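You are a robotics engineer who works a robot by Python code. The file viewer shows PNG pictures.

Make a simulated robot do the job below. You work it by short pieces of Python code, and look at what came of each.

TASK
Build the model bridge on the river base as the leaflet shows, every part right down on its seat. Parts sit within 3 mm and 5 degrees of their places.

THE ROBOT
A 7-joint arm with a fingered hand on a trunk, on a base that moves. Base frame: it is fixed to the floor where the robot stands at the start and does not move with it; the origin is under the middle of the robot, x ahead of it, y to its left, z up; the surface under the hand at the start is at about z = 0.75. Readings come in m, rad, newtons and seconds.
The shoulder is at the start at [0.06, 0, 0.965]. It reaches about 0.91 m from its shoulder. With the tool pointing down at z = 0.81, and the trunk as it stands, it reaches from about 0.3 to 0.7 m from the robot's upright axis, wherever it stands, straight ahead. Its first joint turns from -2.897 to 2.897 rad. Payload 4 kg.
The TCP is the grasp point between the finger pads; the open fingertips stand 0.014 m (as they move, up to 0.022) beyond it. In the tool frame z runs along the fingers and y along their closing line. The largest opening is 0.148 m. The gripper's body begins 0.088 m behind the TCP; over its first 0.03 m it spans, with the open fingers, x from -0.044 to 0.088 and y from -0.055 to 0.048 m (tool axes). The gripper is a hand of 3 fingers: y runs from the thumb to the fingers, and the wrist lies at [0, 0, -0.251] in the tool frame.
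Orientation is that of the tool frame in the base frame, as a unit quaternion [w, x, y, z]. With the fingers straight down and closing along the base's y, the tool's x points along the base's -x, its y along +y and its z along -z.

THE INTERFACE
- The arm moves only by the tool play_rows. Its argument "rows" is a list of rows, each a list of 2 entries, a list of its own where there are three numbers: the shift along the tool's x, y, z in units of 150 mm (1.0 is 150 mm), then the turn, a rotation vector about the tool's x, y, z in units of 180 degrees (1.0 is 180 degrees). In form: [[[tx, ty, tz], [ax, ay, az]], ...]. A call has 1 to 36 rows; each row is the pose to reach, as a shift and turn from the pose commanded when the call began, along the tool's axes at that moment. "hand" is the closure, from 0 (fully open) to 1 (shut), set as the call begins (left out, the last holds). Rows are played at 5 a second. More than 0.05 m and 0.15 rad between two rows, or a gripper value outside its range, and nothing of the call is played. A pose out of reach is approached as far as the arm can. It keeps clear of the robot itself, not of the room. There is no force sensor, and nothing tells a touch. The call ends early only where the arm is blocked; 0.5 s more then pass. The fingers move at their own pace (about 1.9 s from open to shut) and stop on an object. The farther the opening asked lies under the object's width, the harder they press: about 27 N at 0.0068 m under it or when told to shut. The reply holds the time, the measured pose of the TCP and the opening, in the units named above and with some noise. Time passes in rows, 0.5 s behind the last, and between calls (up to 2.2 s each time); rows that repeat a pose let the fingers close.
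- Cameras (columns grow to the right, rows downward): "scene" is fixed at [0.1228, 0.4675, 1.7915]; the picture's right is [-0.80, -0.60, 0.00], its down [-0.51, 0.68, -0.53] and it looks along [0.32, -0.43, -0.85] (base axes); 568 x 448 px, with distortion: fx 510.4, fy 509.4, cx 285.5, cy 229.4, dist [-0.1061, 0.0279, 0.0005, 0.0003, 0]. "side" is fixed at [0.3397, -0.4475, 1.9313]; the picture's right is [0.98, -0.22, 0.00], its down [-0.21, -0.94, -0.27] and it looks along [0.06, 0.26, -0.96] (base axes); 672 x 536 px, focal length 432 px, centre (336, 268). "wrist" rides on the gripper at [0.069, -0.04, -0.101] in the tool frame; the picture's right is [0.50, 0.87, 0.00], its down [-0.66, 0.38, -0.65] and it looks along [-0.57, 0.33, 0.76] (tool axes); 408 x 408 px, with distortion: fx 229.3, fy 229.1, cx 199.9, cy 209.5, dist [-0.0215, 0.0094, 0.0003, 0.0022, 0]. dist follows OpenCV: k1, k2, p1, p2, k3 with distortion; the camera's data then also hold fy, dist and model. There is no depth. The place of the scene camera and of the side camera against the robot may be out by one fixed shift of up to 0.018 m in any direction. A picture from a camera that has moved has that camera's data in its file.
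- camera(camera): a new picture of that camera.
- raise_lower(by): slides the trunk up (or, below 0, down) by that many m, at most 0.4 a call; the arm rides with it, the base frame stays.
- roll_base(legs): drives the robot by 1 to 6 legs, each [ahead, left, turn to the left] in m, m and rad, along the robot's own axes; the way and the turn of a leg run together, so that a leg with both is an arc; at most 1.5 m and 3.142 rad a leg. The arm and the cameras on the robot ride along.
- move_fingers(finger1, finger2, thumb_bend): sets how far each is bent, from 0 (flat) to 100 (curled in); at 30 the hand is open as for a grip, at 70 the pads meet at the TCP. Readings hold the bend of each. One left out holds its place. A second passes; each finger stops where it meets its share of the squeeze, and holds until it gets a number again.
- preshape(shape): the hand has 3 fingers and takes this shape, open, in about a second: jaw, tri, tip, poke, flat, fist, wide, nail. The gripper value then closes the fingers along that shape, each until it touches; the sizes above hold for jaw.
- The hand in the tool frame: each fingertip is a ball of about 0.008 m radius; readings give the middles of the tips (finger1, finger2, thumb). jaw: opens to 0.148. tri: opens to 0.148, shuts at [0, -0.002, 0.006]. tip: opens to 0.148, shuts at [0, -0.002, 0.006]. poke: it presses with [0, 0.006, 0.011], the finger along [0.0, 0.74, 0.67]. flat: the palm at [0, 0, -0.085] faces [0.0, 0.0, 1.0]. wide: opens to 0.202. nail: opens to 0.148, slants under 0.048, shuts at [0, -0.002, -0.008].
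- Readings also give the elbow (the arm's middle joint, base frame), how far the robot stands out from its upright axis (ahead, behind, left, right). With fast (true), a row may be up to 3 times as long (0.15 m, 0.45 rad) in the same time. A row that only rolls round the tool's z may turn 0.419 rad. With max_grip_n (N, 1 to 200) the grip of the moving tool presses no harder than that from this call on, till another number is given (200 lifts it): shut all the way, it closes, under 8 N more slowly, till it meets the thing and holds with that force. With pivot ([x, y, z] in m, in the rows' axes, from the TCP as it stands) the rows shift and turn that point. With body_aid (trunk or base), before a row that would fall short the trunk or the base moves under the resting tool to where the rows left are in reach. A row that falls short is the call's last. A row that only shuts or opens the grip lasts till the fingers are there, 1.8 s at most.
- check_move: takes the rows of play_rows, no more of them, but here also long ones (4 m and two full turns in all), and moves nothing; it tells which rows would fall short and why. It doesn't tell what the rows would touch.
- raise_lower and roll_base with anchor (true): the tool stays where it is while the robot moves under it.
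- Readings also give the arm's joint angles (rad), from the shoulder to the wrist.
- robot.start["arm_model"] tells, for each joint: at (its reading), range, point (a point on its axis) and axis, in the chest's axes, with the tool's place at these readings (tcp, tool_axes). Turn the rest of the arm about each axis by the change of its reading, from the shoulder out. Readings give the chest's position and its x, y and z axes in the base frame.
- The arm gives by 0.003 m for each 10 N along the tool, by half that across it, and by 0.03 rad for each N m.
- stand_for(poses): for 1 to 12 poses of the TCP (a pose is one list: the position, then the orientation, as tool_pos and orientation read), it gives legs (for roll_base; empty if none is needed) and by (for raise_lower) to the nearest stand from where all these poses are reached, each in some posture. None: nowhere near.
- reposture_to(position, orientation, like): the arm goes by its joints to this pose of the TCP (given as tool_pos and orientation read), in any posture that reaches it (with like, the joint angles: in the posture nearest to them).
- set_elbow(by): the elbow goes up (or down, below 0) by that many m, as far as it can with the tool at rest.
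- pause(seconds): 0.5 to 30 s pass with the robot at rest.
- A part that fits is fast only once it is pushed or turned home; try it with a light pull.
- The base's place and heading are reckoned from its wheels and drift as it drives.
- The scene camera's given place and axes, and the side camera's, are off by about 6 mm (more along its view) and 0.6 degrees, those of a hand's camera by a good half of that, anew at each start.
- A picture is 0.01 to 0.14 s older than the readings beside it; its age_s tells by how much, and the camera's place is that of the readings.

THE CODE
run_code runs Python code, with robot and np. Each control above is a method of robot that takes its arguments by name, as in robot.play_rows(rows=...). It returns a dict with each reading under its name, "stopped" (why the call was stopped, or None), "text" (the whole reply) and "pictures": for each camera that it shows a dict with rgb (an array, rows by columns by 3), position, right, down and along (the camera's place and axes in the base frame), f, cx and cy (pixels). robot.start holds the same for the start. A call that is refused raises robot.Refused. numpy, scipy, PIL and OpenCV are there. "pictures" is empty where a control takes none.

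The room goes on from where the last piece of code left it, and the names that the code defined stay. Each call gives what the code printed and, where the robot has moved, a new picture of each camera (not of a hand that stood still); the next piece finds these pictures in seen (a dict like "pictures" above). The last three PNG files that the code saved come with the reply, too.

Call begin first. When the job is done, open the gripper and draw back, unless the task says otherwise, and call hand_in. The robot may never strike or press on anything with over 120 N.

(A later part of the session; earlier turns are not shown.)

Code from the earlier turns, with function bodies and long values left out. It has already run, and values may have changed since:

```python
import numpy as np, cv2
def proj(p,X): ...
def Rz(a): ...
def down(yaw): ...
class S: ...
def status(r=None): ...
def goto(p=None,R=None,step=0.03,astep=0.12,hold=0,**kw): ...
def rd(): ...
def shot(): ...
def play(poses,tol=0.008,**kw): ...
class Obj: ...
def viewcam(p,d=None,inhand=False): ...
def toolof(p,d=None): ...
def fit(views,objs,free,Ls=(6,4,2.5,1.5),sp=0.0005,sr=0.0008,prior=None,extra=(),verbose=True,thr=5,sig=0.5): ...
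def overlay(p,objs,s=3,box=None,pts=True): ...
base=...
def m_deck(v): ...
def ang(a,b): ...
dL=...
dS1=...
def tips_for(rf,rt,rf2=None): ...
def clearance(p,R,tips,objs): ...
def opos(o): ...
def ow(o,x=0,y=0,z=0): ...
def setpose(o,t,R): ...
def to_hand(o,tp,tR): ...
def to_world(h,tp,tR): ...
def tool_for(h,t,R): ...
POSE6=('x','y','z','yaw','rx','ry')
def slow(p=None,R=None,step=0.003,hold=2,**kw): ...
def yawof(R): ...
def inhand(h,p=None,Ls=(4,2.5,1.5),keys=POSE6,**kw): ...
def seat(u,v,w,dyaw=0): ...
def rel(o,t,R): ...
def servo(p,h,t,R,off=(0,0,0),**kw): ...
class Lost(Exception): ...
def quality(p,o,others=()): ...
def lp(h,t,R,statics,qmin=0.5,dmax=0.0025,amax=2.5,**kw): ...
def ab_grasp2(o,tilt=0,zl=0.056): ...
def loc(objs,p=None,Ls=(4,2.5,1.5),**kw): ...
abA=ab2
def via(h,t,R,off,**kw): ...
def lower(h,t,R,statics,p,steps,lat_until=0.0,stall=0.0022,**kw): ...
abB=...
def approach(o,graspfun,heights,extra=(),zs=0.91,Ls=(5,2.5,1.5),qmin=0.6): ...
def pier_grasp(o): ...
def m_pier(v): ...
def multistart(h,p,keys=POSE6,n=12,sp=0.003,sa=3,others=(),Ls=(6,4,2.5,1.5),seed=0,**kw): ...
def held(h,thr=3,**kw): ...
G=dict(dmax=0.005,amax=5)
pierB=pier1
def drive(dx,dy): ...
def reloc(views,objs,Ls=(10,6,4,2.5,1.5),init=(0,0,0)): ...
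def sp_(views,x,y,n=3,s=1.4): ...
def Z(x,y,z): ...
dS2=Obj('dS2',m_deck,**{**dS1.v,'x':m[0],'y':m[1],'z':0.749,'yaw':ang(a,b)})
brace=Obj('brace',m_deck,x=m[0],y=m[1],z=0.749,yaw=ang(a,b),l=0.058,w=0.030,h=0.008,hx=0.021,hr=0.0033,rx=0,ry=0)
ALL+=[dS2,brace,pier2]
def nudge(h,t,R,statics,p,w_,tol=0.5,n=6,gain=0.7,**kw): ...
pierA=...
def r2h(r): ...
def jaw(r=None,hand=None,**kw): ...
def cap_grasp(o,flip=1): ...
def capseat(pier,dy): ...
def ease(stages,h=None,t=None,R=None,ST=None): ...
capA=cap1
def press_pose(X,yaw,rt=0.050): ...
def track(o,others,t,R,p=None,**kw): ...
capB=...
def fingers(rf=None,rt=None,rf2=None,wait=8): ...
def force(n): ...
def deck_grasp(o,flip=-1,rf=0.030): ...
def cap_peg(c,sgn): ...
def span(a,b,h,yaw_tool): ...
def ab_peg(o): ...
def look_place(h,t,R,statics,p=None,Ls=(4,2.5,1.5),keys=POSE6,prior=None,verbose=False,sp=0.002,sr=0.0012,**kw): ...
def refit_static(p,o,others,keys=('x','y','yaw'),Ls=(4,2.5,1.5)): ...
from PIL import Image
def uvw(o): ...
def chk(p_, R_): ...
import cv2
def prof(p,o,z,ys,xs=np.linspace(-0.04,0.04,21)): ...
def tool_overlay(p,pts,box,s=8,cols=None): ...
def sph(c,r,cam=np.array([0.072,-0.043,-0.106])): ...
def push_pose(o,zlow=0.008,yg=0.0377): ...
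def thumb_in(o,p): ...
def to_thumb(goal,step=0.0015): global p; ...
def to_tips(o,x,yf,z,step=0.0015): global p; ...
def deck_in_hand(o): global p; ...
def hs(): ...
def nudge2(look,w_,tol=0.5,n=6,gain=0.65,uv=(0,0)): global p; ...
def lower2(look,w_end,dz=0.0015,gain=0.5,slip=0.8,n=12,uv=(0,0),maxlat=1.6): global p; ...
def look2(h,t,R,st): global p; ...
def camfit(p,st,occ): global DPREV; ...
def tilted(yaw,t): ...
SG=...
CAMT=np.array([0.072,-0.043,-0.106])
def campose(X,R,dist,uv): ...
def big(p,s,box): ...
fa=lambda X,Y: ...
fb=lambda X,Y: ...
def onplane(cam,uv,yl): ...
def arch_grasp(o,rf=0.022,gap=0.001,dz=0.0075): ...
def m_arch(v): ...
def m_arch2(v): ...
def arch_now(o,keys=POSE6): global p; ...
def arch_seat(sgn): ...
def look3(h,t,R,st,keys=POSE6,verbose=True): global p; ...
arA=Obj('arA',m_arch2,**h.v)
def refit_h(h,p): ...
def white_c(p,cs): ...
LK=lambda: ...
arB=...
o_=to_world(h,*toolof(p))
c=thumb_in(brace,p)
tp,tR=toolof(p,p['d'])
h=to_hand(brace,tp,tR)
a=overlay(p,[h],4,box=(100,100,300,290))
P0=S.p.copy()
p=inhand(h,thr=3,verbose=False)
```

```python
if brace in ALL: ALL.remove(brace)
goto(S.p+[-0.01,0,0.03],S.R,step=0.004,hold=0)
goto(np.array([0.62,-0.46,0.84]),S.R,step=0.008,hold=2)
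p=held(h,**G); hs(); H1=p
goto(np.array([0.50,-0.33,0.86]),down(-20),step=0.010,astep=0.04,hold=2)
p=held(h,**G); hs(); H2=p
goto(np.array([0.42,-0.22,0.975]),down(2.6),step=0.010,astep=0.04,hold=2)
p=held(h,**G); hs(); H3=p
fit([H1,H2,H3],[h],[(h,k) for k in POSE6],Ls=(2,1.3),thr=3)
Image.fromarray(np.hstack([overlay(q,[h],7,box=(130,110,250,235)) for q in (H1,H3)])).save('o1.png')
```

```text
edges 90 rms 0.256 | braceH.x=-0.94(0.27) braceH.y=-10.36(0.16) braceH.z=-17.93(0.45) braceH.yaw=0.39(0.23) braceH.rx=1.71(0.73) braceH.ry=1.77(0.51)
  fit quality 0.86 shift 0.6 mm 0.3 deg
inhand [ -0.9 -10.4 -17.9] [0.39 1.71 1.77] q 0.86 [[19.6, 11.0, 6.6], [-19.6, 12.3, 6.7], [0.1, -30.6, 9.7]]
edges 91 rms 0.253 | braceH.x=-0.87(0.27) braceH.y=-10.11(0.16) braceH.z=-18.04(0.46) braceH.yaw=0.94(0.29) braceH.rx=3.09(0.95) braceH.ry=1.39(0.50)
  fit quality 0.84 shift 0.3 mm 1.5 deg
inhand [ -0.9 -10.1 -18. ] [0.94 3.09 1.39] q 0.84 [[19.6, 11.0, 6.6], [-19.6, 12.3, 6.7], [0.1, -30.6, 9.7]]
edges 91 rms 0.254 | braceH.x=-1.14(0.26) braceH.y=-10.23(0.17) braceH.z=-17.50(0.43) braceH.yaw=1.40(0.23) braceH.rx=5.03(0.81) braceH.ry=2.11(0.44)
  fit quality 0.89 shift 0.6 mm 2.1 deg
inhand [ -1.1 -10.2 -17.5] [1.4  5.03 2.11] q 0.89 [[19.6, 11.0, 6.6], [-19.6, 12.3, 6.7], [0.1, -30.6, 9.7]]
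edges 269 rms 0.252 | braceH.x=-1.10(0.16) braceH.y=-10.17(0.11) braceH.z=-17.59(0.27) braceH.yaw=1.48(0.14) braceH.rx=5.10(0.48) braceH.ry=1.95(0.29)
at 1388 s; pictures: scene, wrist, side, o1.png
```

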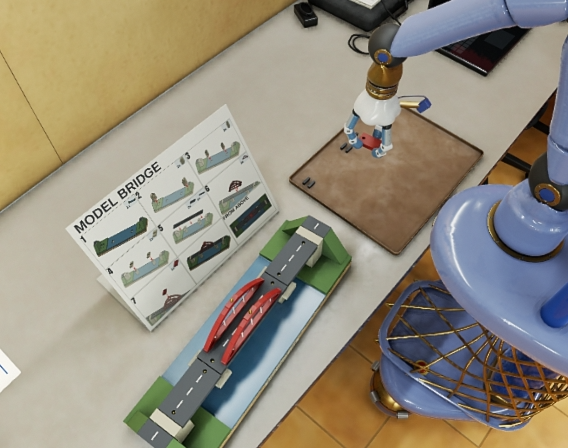

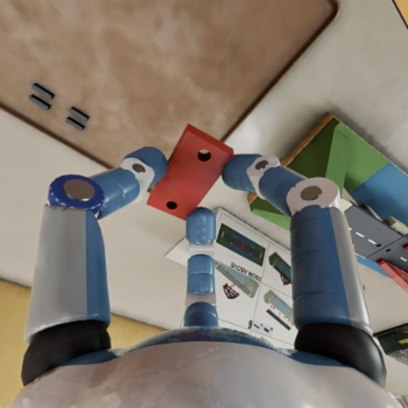

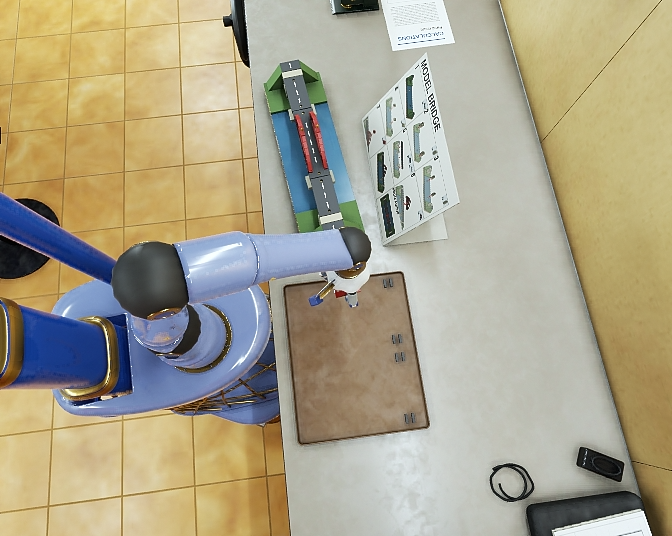

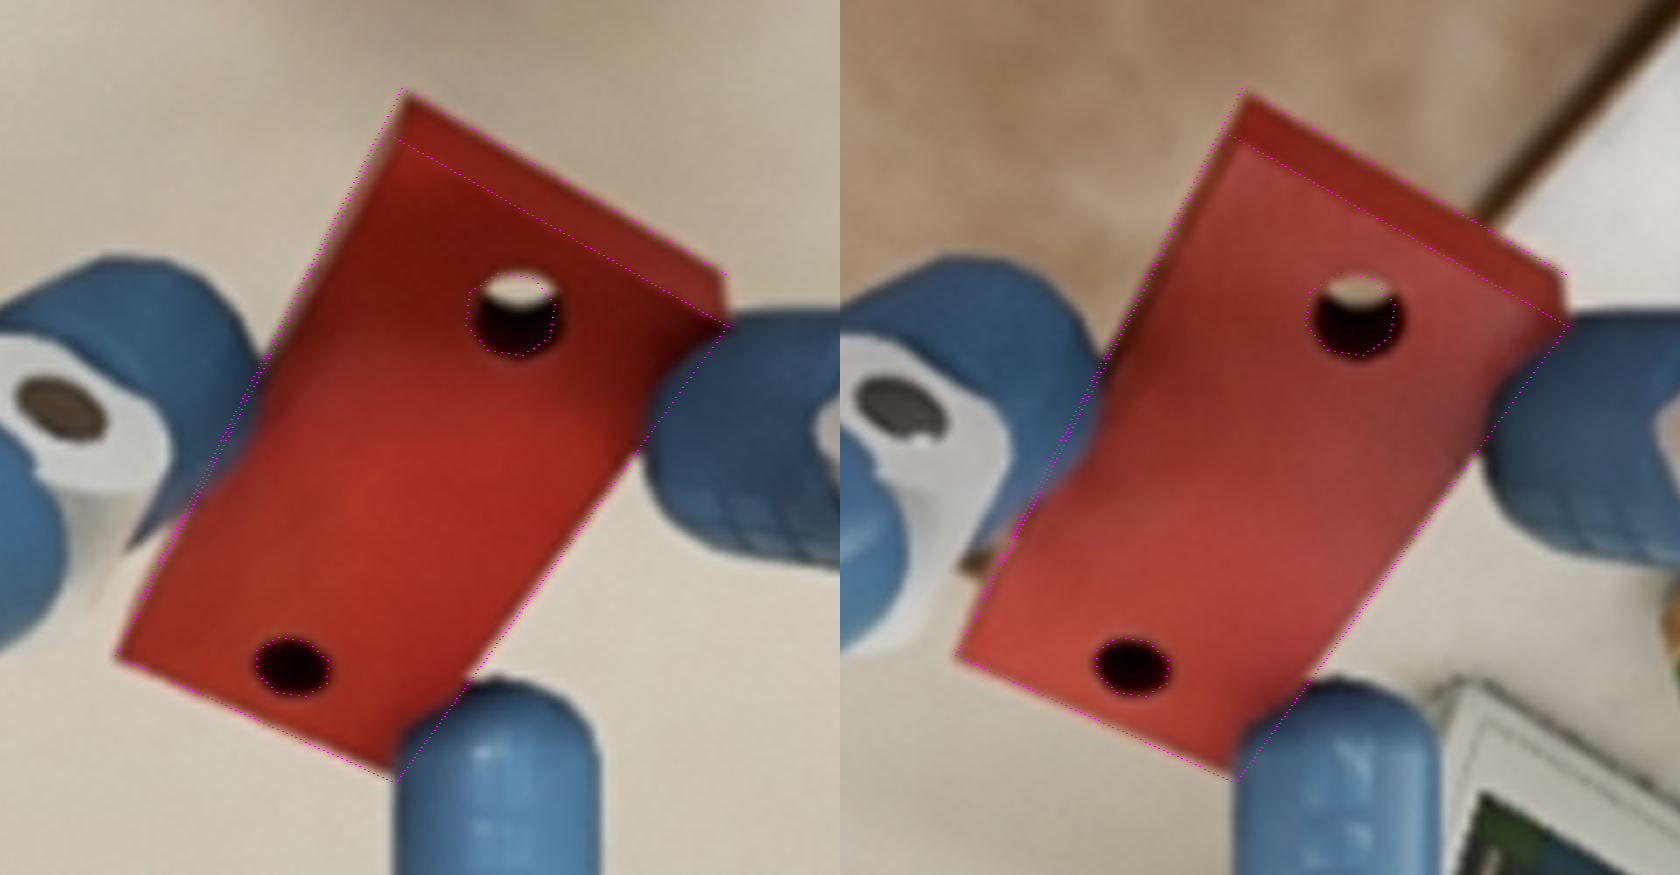

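```python
def m_brace(v):
    segs,sol=m_deck(v); out=[]
    for a,b in segs:
        if v.get('noleft',0) and abs(a[1]+v['w']/2)<1e-6 and abs(b[1]+v['w']/2)<1e-6 and a[2]>0.001 and b[2]>0.001: continue
        out.append((a,b))
    return out,sol
h.model=m_brace; h.v.update(noleft=1,x=-0.001,y=-0.0103,z=-0.0178,yaw=0.2,rx=0.5,ry=1.5,hr=0.00365)
fit([H1,H2,H3],[h],[(h,k) for k in POSE6],Ls=(2,1.3,1.0),thr=3); print([round(quality(q,h),2) for q in (H1,H2,H3)])
ims=[]
for q in (H1,H3):
    im=overlay(q,[h],7); cam=viewcam(q,None,True)
    t=np.linspace(0,2*np.pi,50)
    for sx in (-1,1):
        P=np.array([ow(h,sx*0.021+0.00365*np.cos(a),0.00365*np.sin(a),0) for a in t])
        for u,v in (proj(cam,P)+0.5)*7: cv2.circle(im,(int(u),int(v)),1,(0,255,255),-1)
    ims.append(im[110*7:235*7,130*7:250*7])
Image.fromarray(np.hstack(ims)).save('o1.png')
```

```text
edges 227 rms 0.138 | braceH.x=-0.81(0.15) braceH.y=-10.27(0.09) braceH.z=-18.13(0.26) braceH.yaw=0.42(0.16) braceH.rx=1.18(0.48) braceH.ry=1.54(0.28)
[0.97, 0.99, 0.99]
at 1388 s; pictures: o1.png
```

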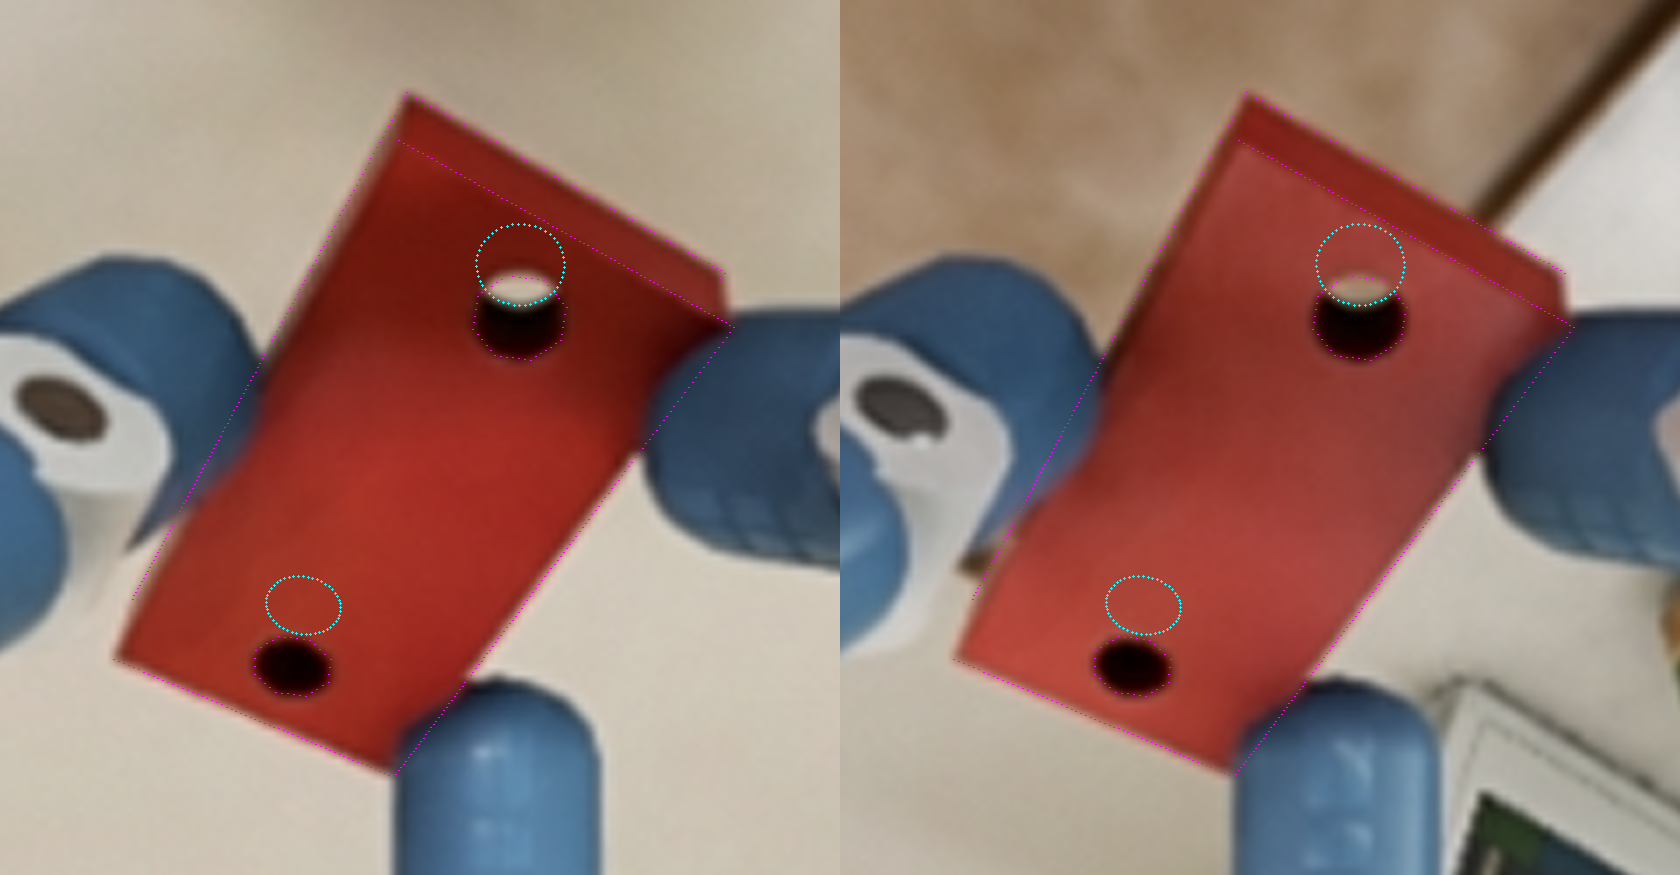

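```python
pegA,pegB=ow(arA,0,0,arA.v['H']),ow(arB,0,0,arB.v['H'])
tC=(pegA+pegB)/2; RC=Rz(ang(pegB,pegA))
def dark_c(p,cs):
    g=p['rgb'][:,:,0].astype(float); out=[]
    for (u,v,ru,rv) in cs:
        w=g[v-rv:v+rv+1,u-ru:u+ru+1]; m=np.clip(0.5*np.percentile(w,70)+0.5*w.min()-w,0,None); m=np.clip(m,0,0.5*m.max()); yy,xx=np.mgrid[v-rv:v+rv+1,u-ru:u+ru+1]
        out.append([(m*xx).sum()/m.sum(),(m*yy).sum()/m.sum()])
    return np.array(out)
dash_c=dark_c; CS=[(172,205,8,6)]; D0=dash_c(H3,CS); print(D0,dash_c(H1,CS))
tp,tR=tool_for(h,tC+[0,0,0.04],RC); print(tp,yawof(tR))
for w_ in (0.01,0.0,-0.001):
    a_,b_=tool_for(h,tC+[0,0,w_],RC); print(w_,clearance(a_,b_,np.array(S.last['fingertips']),[arA,arB]),clearance(a_,b_,tips_for(0.034,0.042),[arA,arB]))
assert abs(yawof(tR)-2.6)<5
goto(np.r_[S.p[:2],tp[2]],tR,step=0.008,hold=0)
goto(tp,tR,step=0.012,astep=0.03,hold=2)
p=shot(); print(dash_c(p,CS)-D0); assert np.abs(dash_c(p,CS)-D0).max()<0.8
via(h,tC,RC,(0,0,0.028),step=0.003)
ST=[arA,arB,dL,base]
LK=lambda: look2(h,tC,RC,ST)
p=LK()
Image.fromarray(overlay(p,[h]+ST,3)).save('o1.png')
```

```text
[[171.2718 204.8649]] [[171.3025 204.9208]]
[0.4207 0.2316 0.9831] 2.192756992731382
0.01 {'arA': np.float64(14.4), 'arB': np.float64(12.9)} {'arA': np.float64(17.7), 'arB': np.float64(16.3)}
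0.0 {'arA': np.float64(5.7), 'arB': np.float64(4.2)} {'arA': np.float64(9.8), 'arB': np.float64(8.7)}
-0.001 {'arA': np.float64(4.9), 'arB': np.float64(3.4)} {'arA': np.float64(9.2), 'arB': np.float64(8.1)}
[[ 0.0305 -0.0636]]
part-seat [ 0.36  0.64 28.27] rot [-0.18  0.16 -0.35] | slip px 0.07 | d [-1.2  0.3  0.1] q [0.98 0.62 0.93 0.67]
at 1398 s; pictures: scene, wrist, side, o1.png
```

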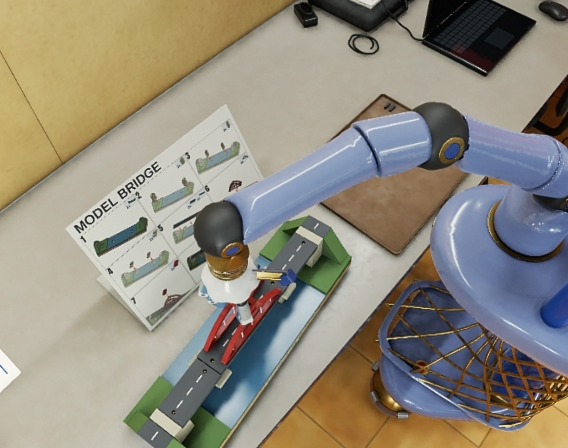

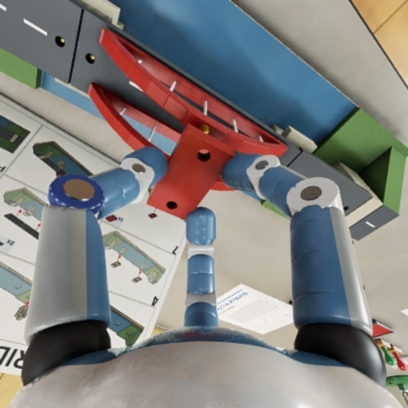

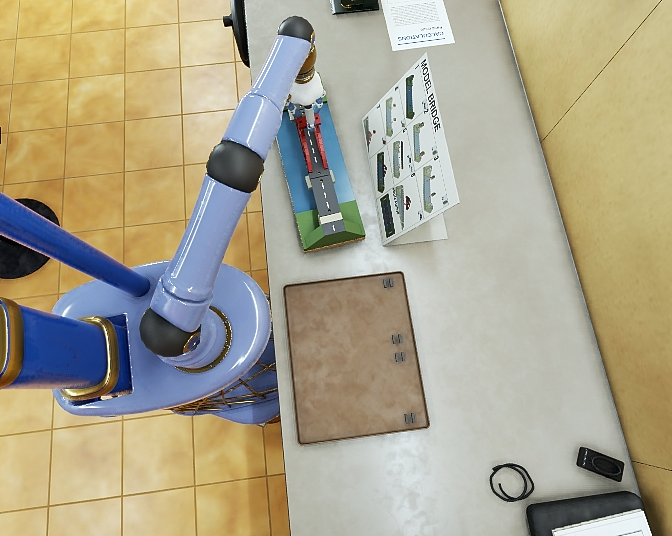

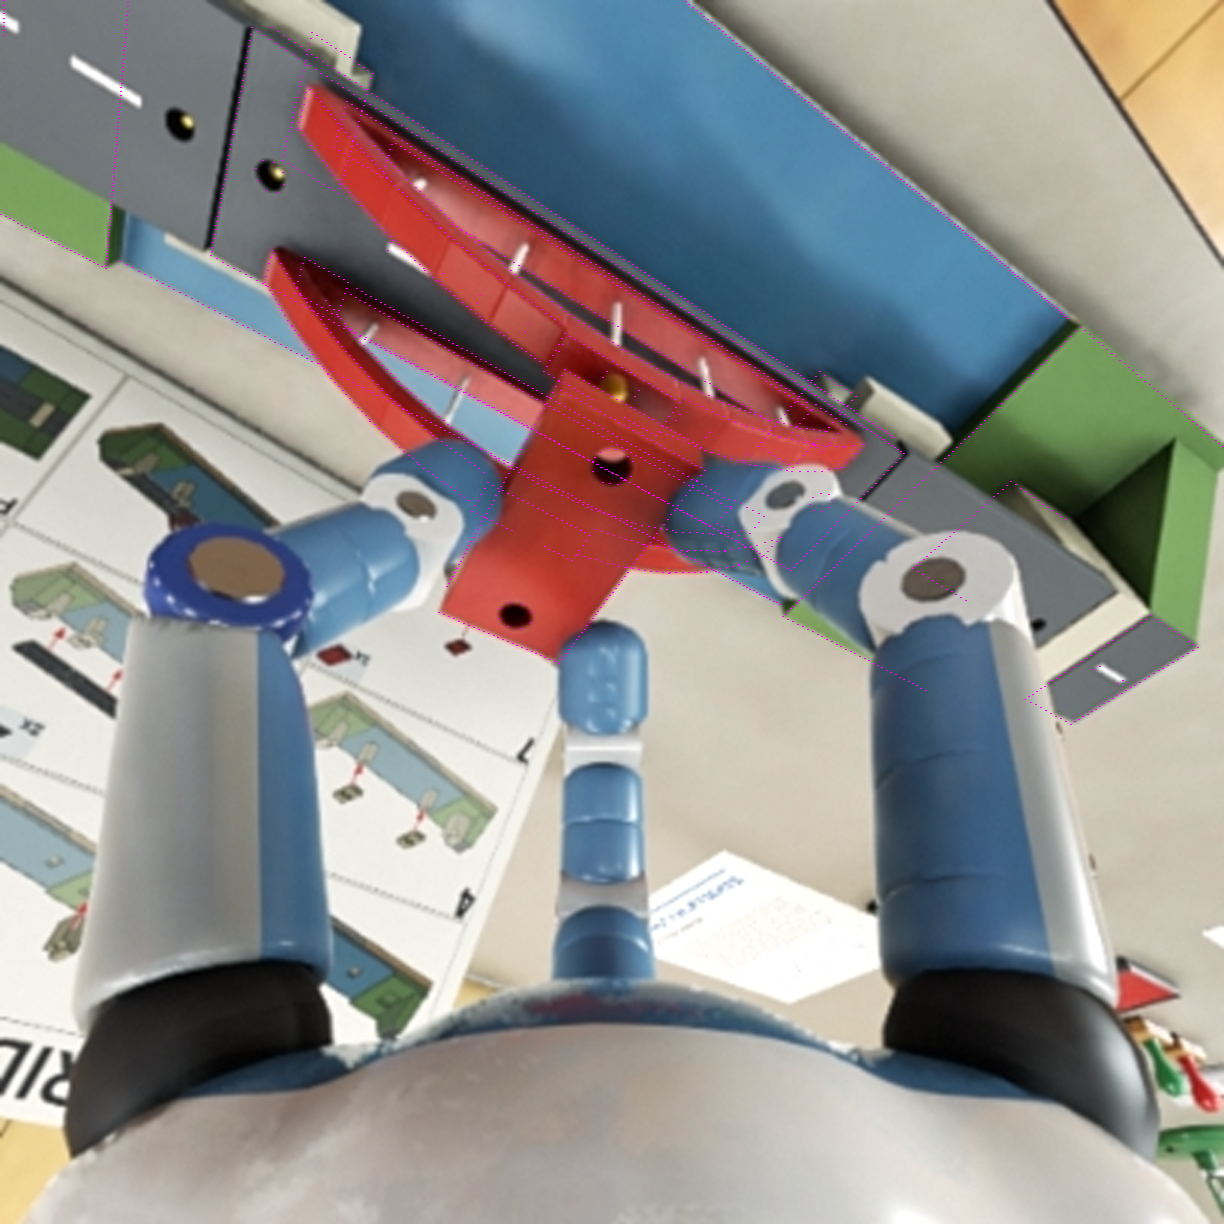

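```python
ST=[arA,arB,dL,base,dS2,dS1]
p=LK()
servo(p,h,tC,RC,off=(0,0,0.016)); p=LK()
print(nudge2(LK,0.0115,tol=0.4,gain=0.55))
im=overlay(p,[h]+ST,7)
for X in (pegA,pegB):
    for z in (0,0.009):
        u,v=(proj(viewcam(p,p['d']),X+[0,0,z])[0]+0.5)*7; cv2.circle(im,(int(u),int(v)),4,(0,255,255),-1)
Image.fromarray(im[80*7:235*7,110*7:280*7]).save('o1.png')
```

```text
part-seat [ 0.29  0.67 28.33] rot [-0.2   0.17 -0.37] | slip px 0.07 | d [-1.3  0.2  0.1] q [0.97 0.62 0.92 0.75 0.95 0.4 ]
correct mm [  0.7  -0.3 -12.3] deg [0.16 0.2  0.37]
part-seat [-0.31  0.54 16.39] rot [-0.21  0.14  0.15] | slip px 0.07 | d [-0.2 -1.1 -0.2] q [0.95 0.61 0.94 0.76 0.95 0.38]
part-seat [ 0.3   0.18 12.41] rot [-0.24  0.11  0.13] | slip px 0.07 | d [-0.2 -0.2  0.7] q [0.98 0.63 0.92 0.79 0.95 0.44]
True
at 1401 s; pictures: scene, wrist, side, o1.png
```

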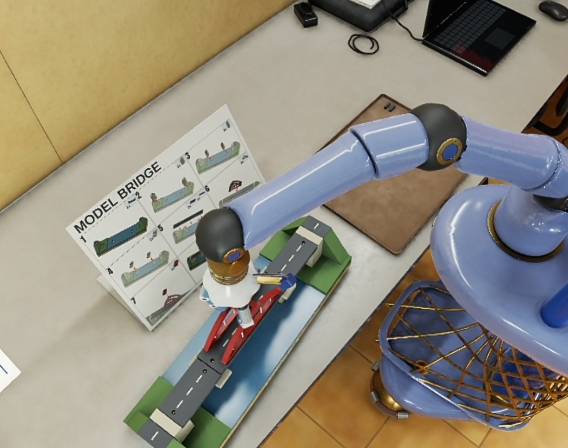

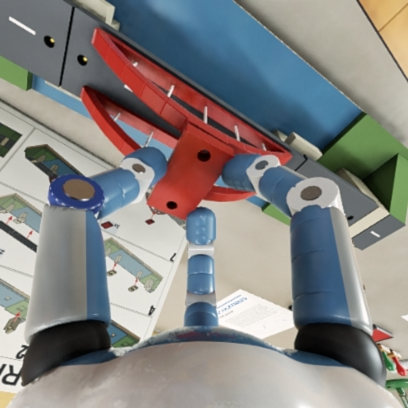

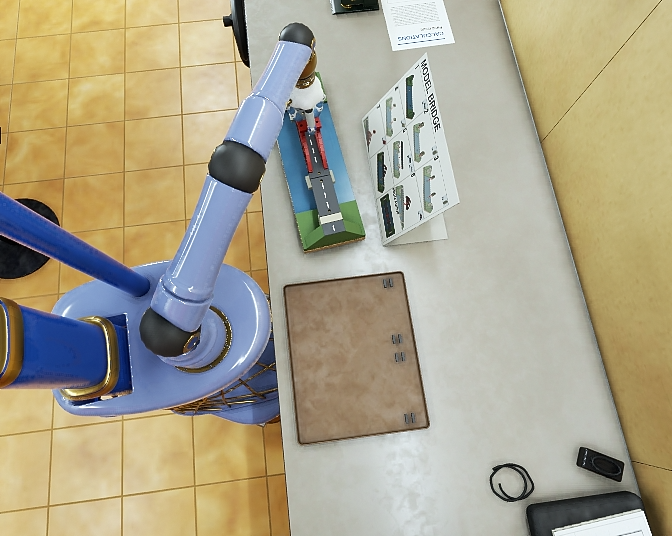

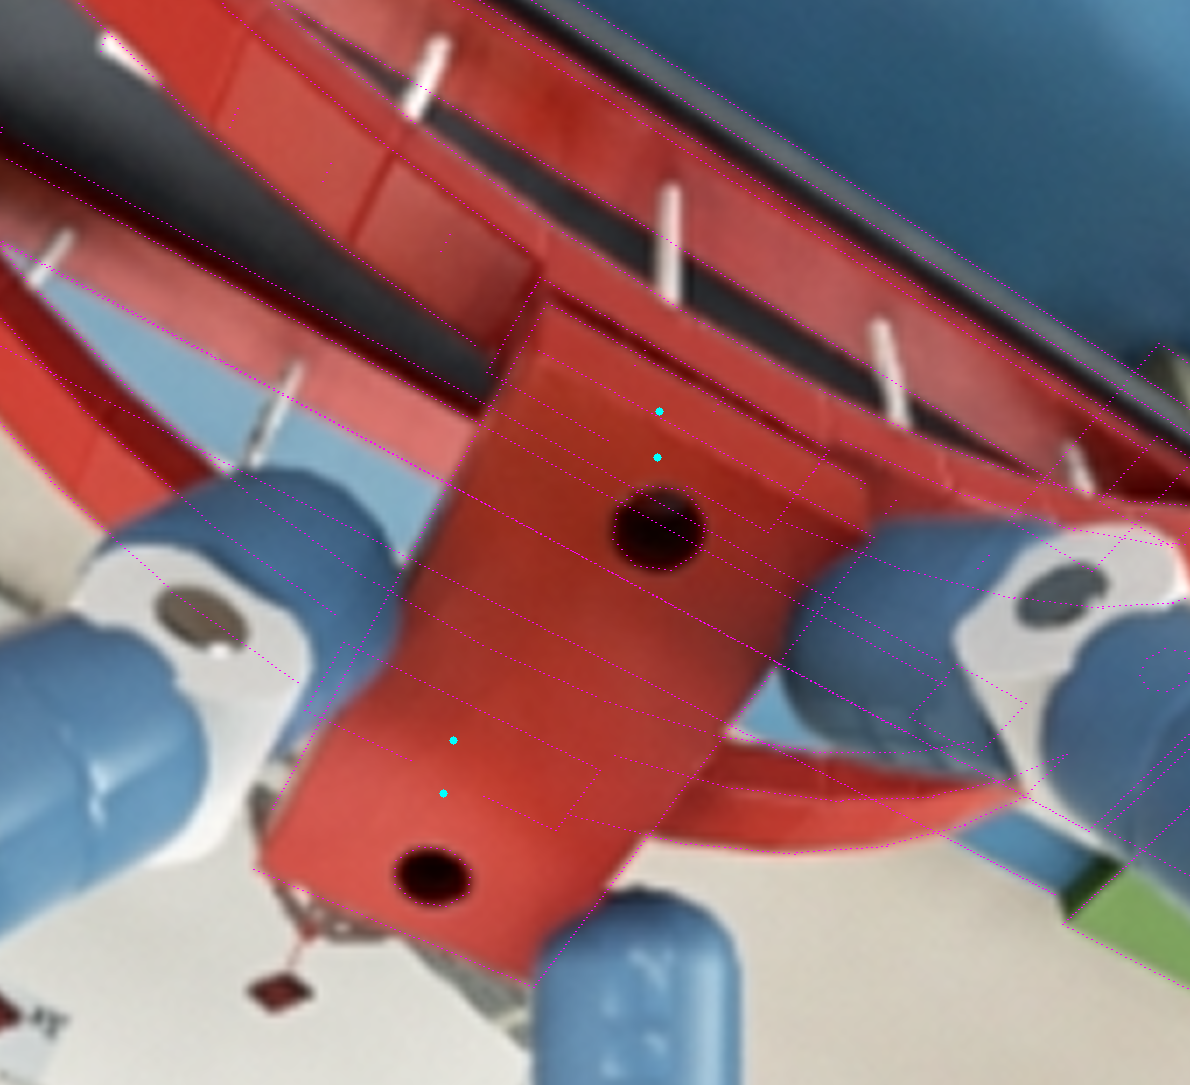

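```python
ok=lower2(LK,0.0035,gain=0.4,slip=0.6,n=9,dz=0.0014); print(ok); status()
Image.fromarray(overlay(p,[h]+ST[:2],7,box=(110,80,280,235))).save('o1.png')
```

```text
part-seat [ 0.39  0.05 10.78] rot [-0.26  0.06  0.1 ] | slip px 0.07 | d [-1.4 -0.1  1.4] q [0.95 0.64 0.82 0.79 0.95 0.49]
part-seat [-0.62 -0.97  9.58] rot [-0.23  0.13  0.14] | slip px 0.07 | d [-1.2 -0.7  0.2] q [0.97 0.64 0.91 0.77 0.94 0.5 ]
part-seat [-0.87 -0.16  7.61] rot [-0.26  0.11  0.14] | slip px 0.06 | d [-1.4  0.6  0.4] q [0.97 0.61 0.89 0.79 0.96 0.42]
part-seat [-0.37  1.    6.24] rot [-0.24  0.11  0.13] | slip px 0.05 | d [-1.2 -0.6 -0.1] q [0.95 0.7  0.88 0.77 0.98 0.5 ]
part-seat [-0.17  0.86  4.85] rot [-0.2   0.11  0.14] | slip px 0.05 | d [-0.3 -0.4 -0.8] q [0.92 0.65 0.91 0.78 0.96 0.44]
part-seat [-0.32  0.2   4.13] rot [-0.2   0.16  0.13] | slip px 0.01 | d [-0.6 -0.4  0.1] q [0.97 0.62 0.92 0.77 0.95 0.41]
part-seat [-0.25  0.1   2.58] rot [-0.25  0.12  0.1 ] | slip px 0.23 | d [-1.9 -0.4  0.2] q [0.94 0.59 0.85 0.78 0.95 0.55]
True
t 1407.3 pos [0.42   0.2321 0.9453] err mm [-2.1 -0.1 -0.6] rot err deg [-0.18 -0.23 -0.14] w 0.0321 bend [62.0, 62.0, 60.0] stopped None
at 1407 s; pictures: scene, wrist, side, o1.png
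```

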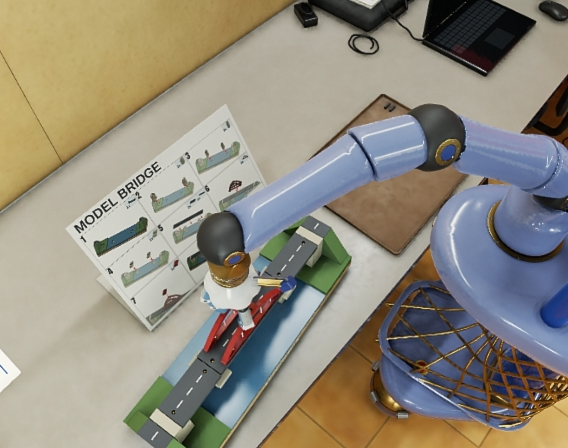

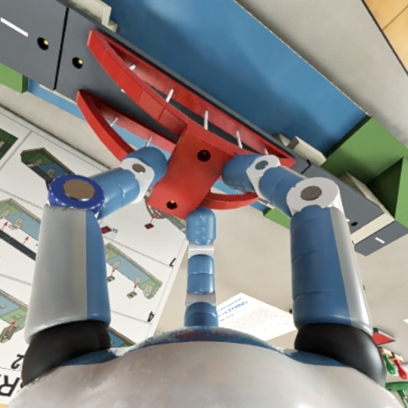

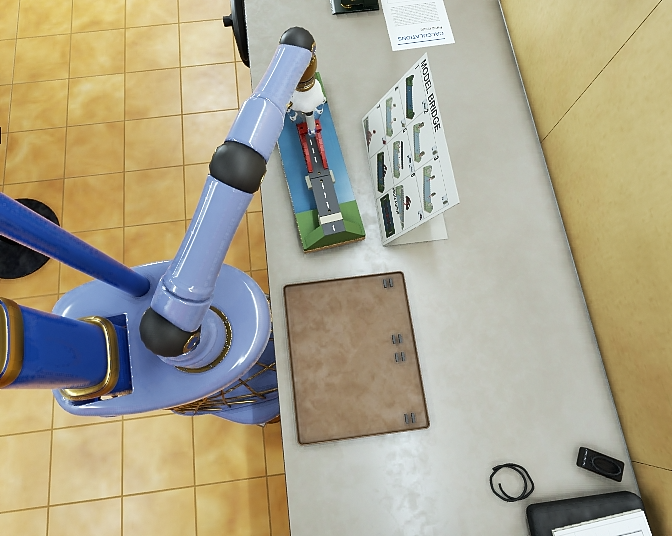

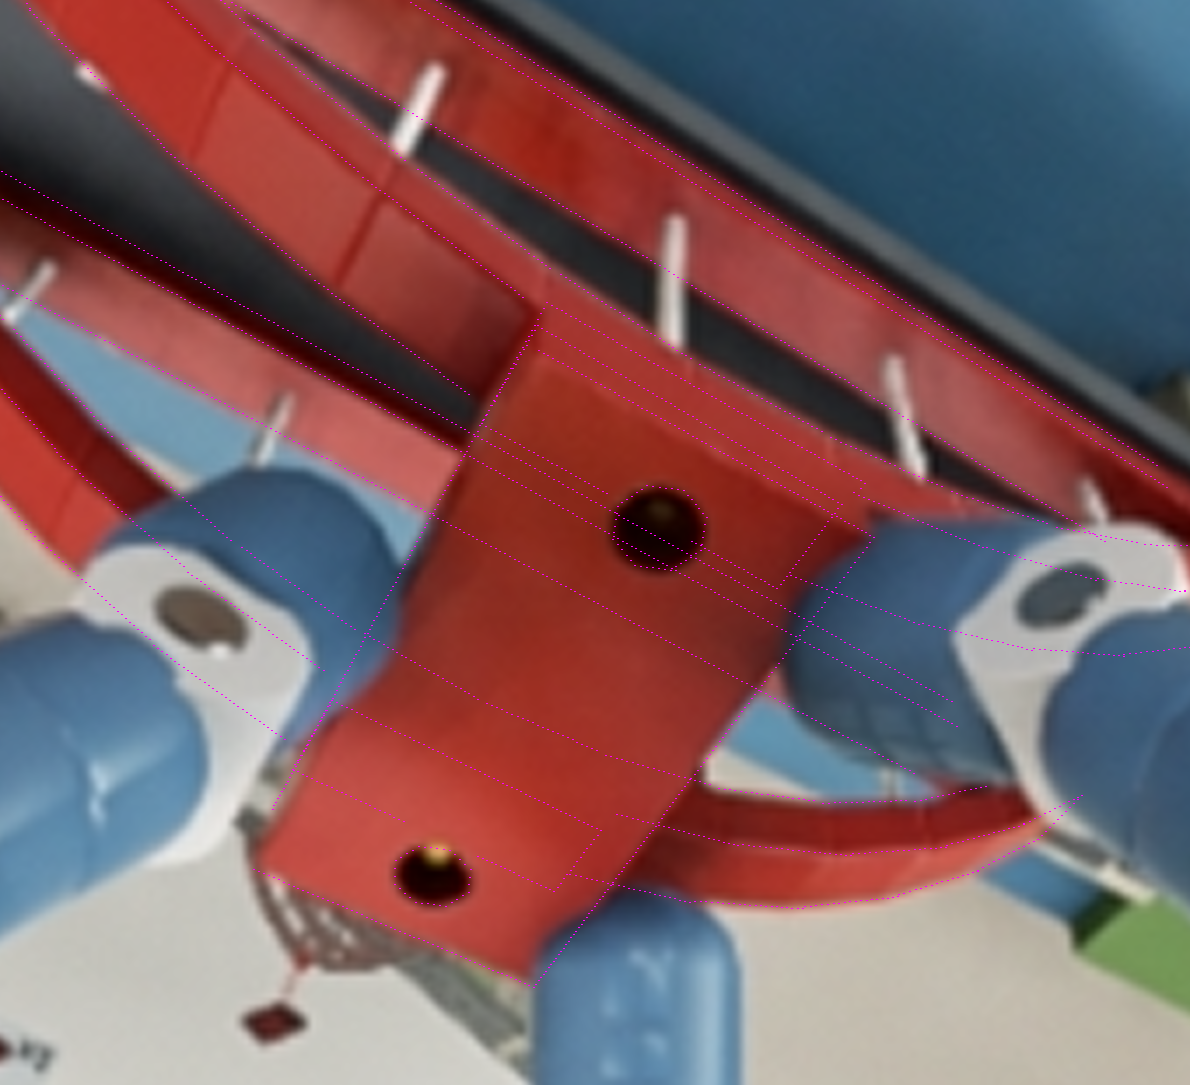

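```python
ok=lower2(LK,0.0003,gain=0.3,slip=2.0,n=3,dz=0.0012); print(ok); status()
a=overlay(p,[h]+ST[:2],5,box=(110,80,280,235))
if p['rel'][0][2]<1.2:
    force(2); robot.pause(seconds=1.5); rd()
    fingers(None,0.043)
    fingers(0.035,0.043); robot.pause(seconds=1.0); rd(); print((np.array(S.last['fingertips'])*1000).round(1))
    brace=Obj('brace',m_brace,**h.v); setpose(brace,tC,RC)
    p=camfit(shot(),ST,[brace]); d=p['d'].copy()
    fit([p],[brace]+ST,[(brace,k) for k in POSE6],Ls=(3,2,1.3),thr=3,sp=0.002,d0=d,prior={'rx':1,'ry':1}); print(rel(brace,tC,RC))
    Image.fromarray(np.hstack([a,overlay(p,[brace]+ST[:2],5,box=(110,80,280,235))])).save('o1.png')
else: Image.fromarray(a).save('o1.png')
```

```text
part-seat [0.21 0.03 0.79] rot [-0.24  0.15  0.14] | slip px 0.93 | d [-0.4  0.2  0.5] q [0.95 0.63 0.94 0.79 0.94 0.45]
True
t 1408.2 pos [0.4214 0.2324 0.9443] err mm [-0.8  0.2 -0.4] rot err deg [-0.17 -0.35 -0.14] w 0.0321 bend [62.0, 62.0, 60.0] stopped None
fingers r mm [23.8 23.1 40.5] z [6.3 6.5 8.6] bend [62.0, 61.0, 56.0] waited 7
fingers r mm [35.9 35.5 41.9] z [6.1 5.8 9.8] bend [55.0, 55.0, 56.0] waited 8
[[ 31.1  17.9   6.1]
 [-31.3  16.7   5.8]
 [  0.7 -41.9   9.8]]
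edges 985 rms 0.23 | brace.x=421.03(0.34) brace.y=220.60(0.17) brace.z=926.01(0.47) brace.yaw=3.05(0.23) brace.rx=-0.42(0.68) brace.ry=-0.16(0.42)
(array([-0.3918, -0.2066,  0.8543]), array([-0.1679,  0.417 ,  0.4313]))
at 1422 s; pictures: scene, wrist, side, o1.png
```

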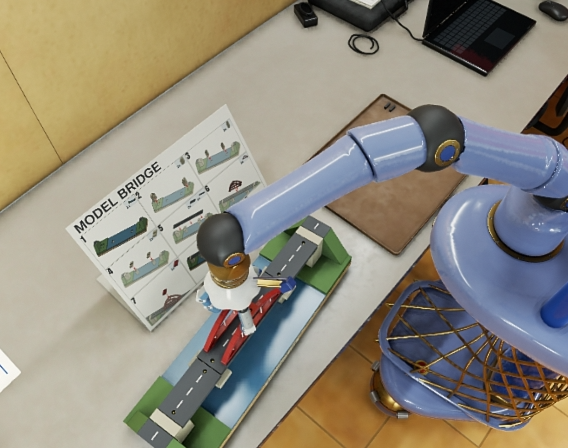

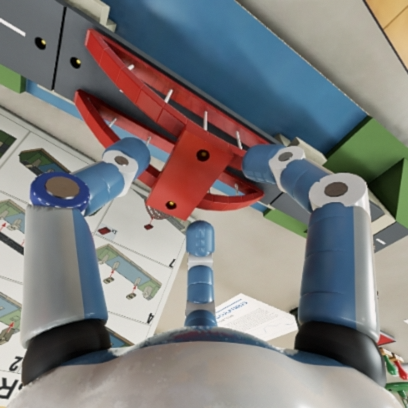

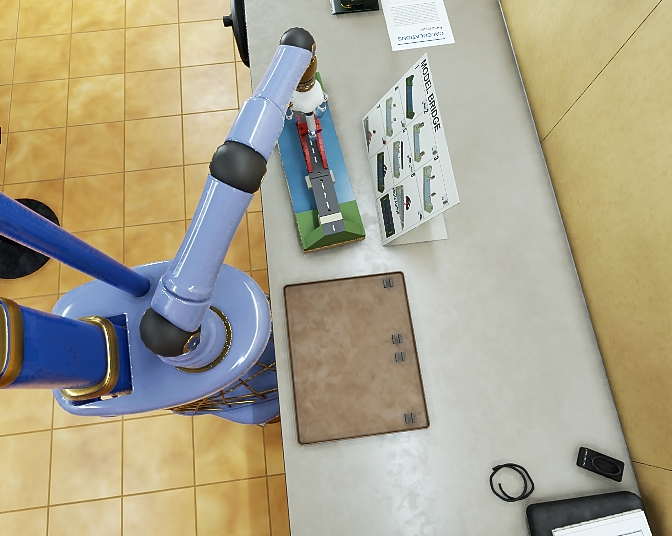

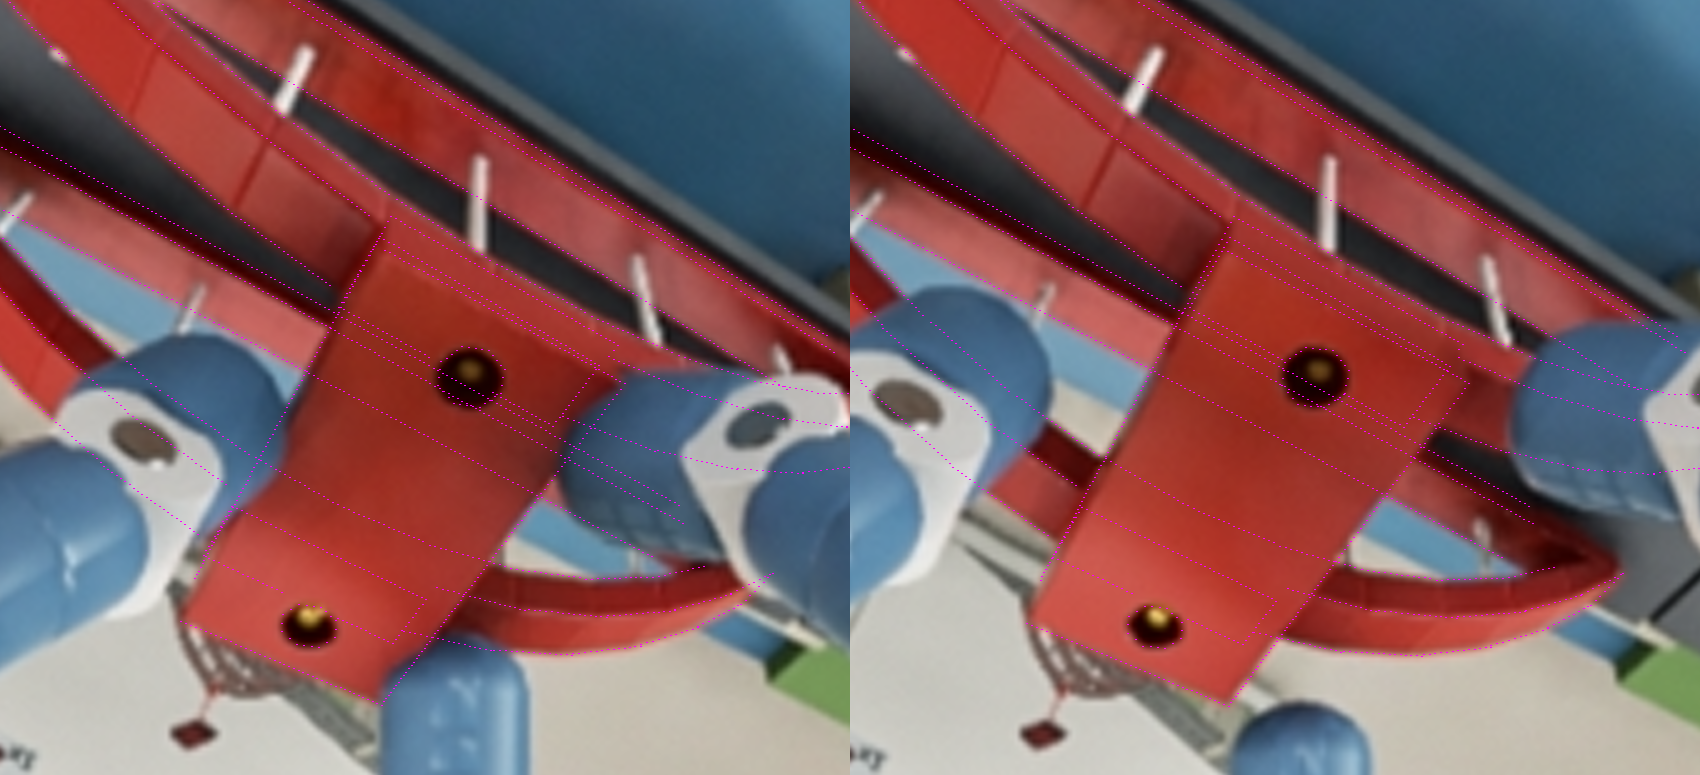

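```python
force(10)
slow(S.p+[0,0,0.02],step=0.002)
goto(S.p+[0,0,0.035],S.R,step=0.006,hold=1)
fingers(0.080,0.080); robot.pause(seconds=1.0); rd()
if brace not in ALL: ALL.append(brace)
BR=[base,abA,abB,pierA,pierB,capA,capB,dS1,dL,dS2,arA,arB,brace]
FV=[shot()]
TP=tips_for(0.08,0.08)
# low view along the bridge from the A end, and from the robot's side
for nm,(yaw,t,dist,uv) in dict(alongA=(62,35,0.215,(200,200)),side=(-28,35,0.235,(200,205))).items():
    Rv=tilted(yaw,t*SG); pp=campose(tC,Rv,dist,uv); print(nm,pp,Rv[:,2],{k:v for k,v in clearance(pp,Rv,TP,BR).items() if v<60}, 'wrist',pp-Rv[:,2]*0.251,'cam',pp+Rv@CAMT); print(chk(pp,Rv))
print(S.last['elbow'],S.last['stands out'])
```

```text
fingers r mm [79.1 80.  80.3] z [5.5 5.6 7. ] bend [31.0, 31.0, 31.0] waited 6
alongA [0.4224 0.1442 0.9469] [-0.02    0.5732 -0.8192] {'arA': np.float64(48.3), 'arB': np.float64(47.4), 'brace': np.float64(44.3)} wrist [0.4275 0.0003 1.1525] cam [0.4282 0.0148 0.9856]
every row is in reach
fingertips at the last pose, as now bent (base frame): [[0.354, 0.113, 0.92], [0.419, 0.214, 0.989], [0.492, 0.118, 0.919]]
side [0.3234 0.2186 0.9476] [ 0.5732  0.02   -0.8192] {'arB': np.float64(45.6), 'brace': np.float64(45.2)} wrist [0.1795 0.2136 1.1532] cam [0.1941 0.2129 0.9863]
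every row is in reach
fingertips at the last pose, as now bent (base frame): [[0.291, 0.286, 0.92], [0.392, 0.221, 0.99], [0.296, 0.149, 0.92]]
[0.2513, -0.0411, 1.2578] [0.504, 0.285, 0.551, 0.295]
at 1433 s; pictures: scene, wrist, side
```

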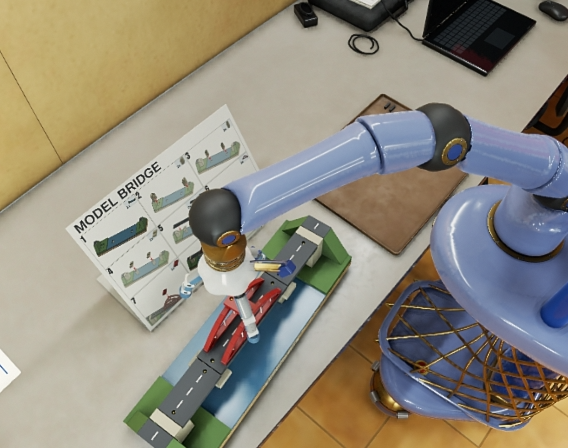

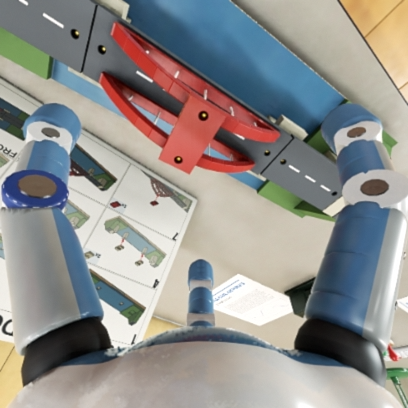

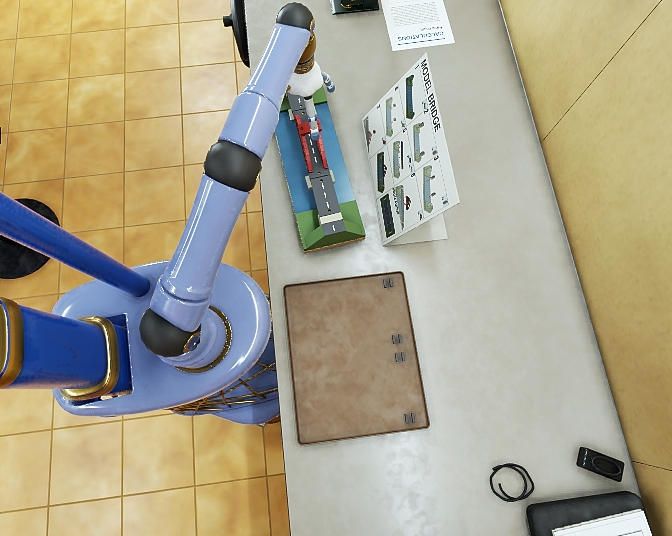

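```python
Rv=tilted(62,35*SG); pp=campose(tC,Rv,0.215,(200,200))
goto(np.array([0.42,0.15,1.01]),down(45),step=0.010,astep=0.08,hold=0)
goto(np.r_[pp[:2],1.0],Rv,step=0.010,astep=0.07,hold=0); goto(pp,Rv,step=0.006,hold=4); FV.append(shot())
goto(np.r_[pp[:2],1.01],Rv,step=0.008,hold=0)
goto(np.array([0.37,0.15,1.01]),down(20),step=0.010,astep=0.08,hold=0)
Rv=tilted(-28,35*SG); pp=campose(tC,Rv,0.235,(200,205))
goto(np.r_[pp[:2],1.01],Rv,step=0.010,astep=0.07,hold=0); goto(pp,Rv,step=0.006,hold=4); FV.append(shot())
brace.v['noleft']=0
fit(FV,BR,[(o,k) for o in (brace,arA,arB) for k in POSE6],Ls=(4,2.5,1.5),thr=3,sp=0.0015)
for o in BR[1:]: print(o.name,uvw(o))
Image.fromarray(np.rot90(big(FV[1],10,(135,110,265,230)),2)).save('o1.png')
Image.fromarray(np.rot90(big(FV[2],6,(70,50,330,230)),2)).save('o2.png')
```

```text
edges 2909 rms 0.26 | brace.x=420.88(0.11) brace.y=220.71(0.12) brace.z=926.10(0.09) brace.yaw=3.11(0.20) brace.rx=0.86(0.31) brace.ry=-0.04(0.17) arA.x=442.12(0.09) arA.y=222.07(0.12) arA.z=859.85(0.10) arA.yaw=91.49(0.07) arA.rx=-0.12(0.11) arA.ry=-0.04(0.09) arB.x=399.70(0.07) arB.y=220.25(0.11) arB.z=860.05(0.07) arB.yaw=91.71(0.05) arB.rx=0.07(0.10) arB.ry=-0.12(0.08)
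abA (array([-225.6,    0.1,   29.4]), np.float64(0.15), np.float64(0.03), np.float64(-0.23))
abB (array([225.3,   0.2,  28.9]), np.float64(0.22), np.float64(0.07), np.float64(-0.2))
pierA (array([-110.1,    0. ,   21.2]), np.float64(0.0), np.float64(0.0), np.float64(0.0))
pierB (array([109.9,   0. ,  22. ]), np.float64(0.11), np.float64(0.12), np.float64(-0.06))
capA (array([-110. ,    0.2,   83.5]), np.float64(1.2), np.float64(0.02), np.float64(0.04))
capB (array([109.8,   0.9,  83.5]), np.float64(-0.3), np.float64(-0.68), np.float64(0.03))
dS1 (array([167.4,   1.2,  97.6]), np.float64(-0.15), np.float64(0.28), np.float64(-0.43))
dL (array([-0.4, -0.1, 97.6]), np.float64(0.04), -0.05, -0.04)
dS2 (array([-167.9,   -0.6,   97.3]), np.float64(-0.32), 0.23, -0.09)
arA (array([ -0.2, -21.1, 109.8]), np.float64(-0.17), -0.12, -0.04)
arB (array([ -0.8,  21.3, 110. ]), np.float64(0.05), 0.07, -0.12)
brace (array([ -1. ,   0.1, 176.1]), np.float64(-88.55), 0.86, -0.04)
at 1452 s; pictures: scene, wrist, side, o1.png, o2.png
```

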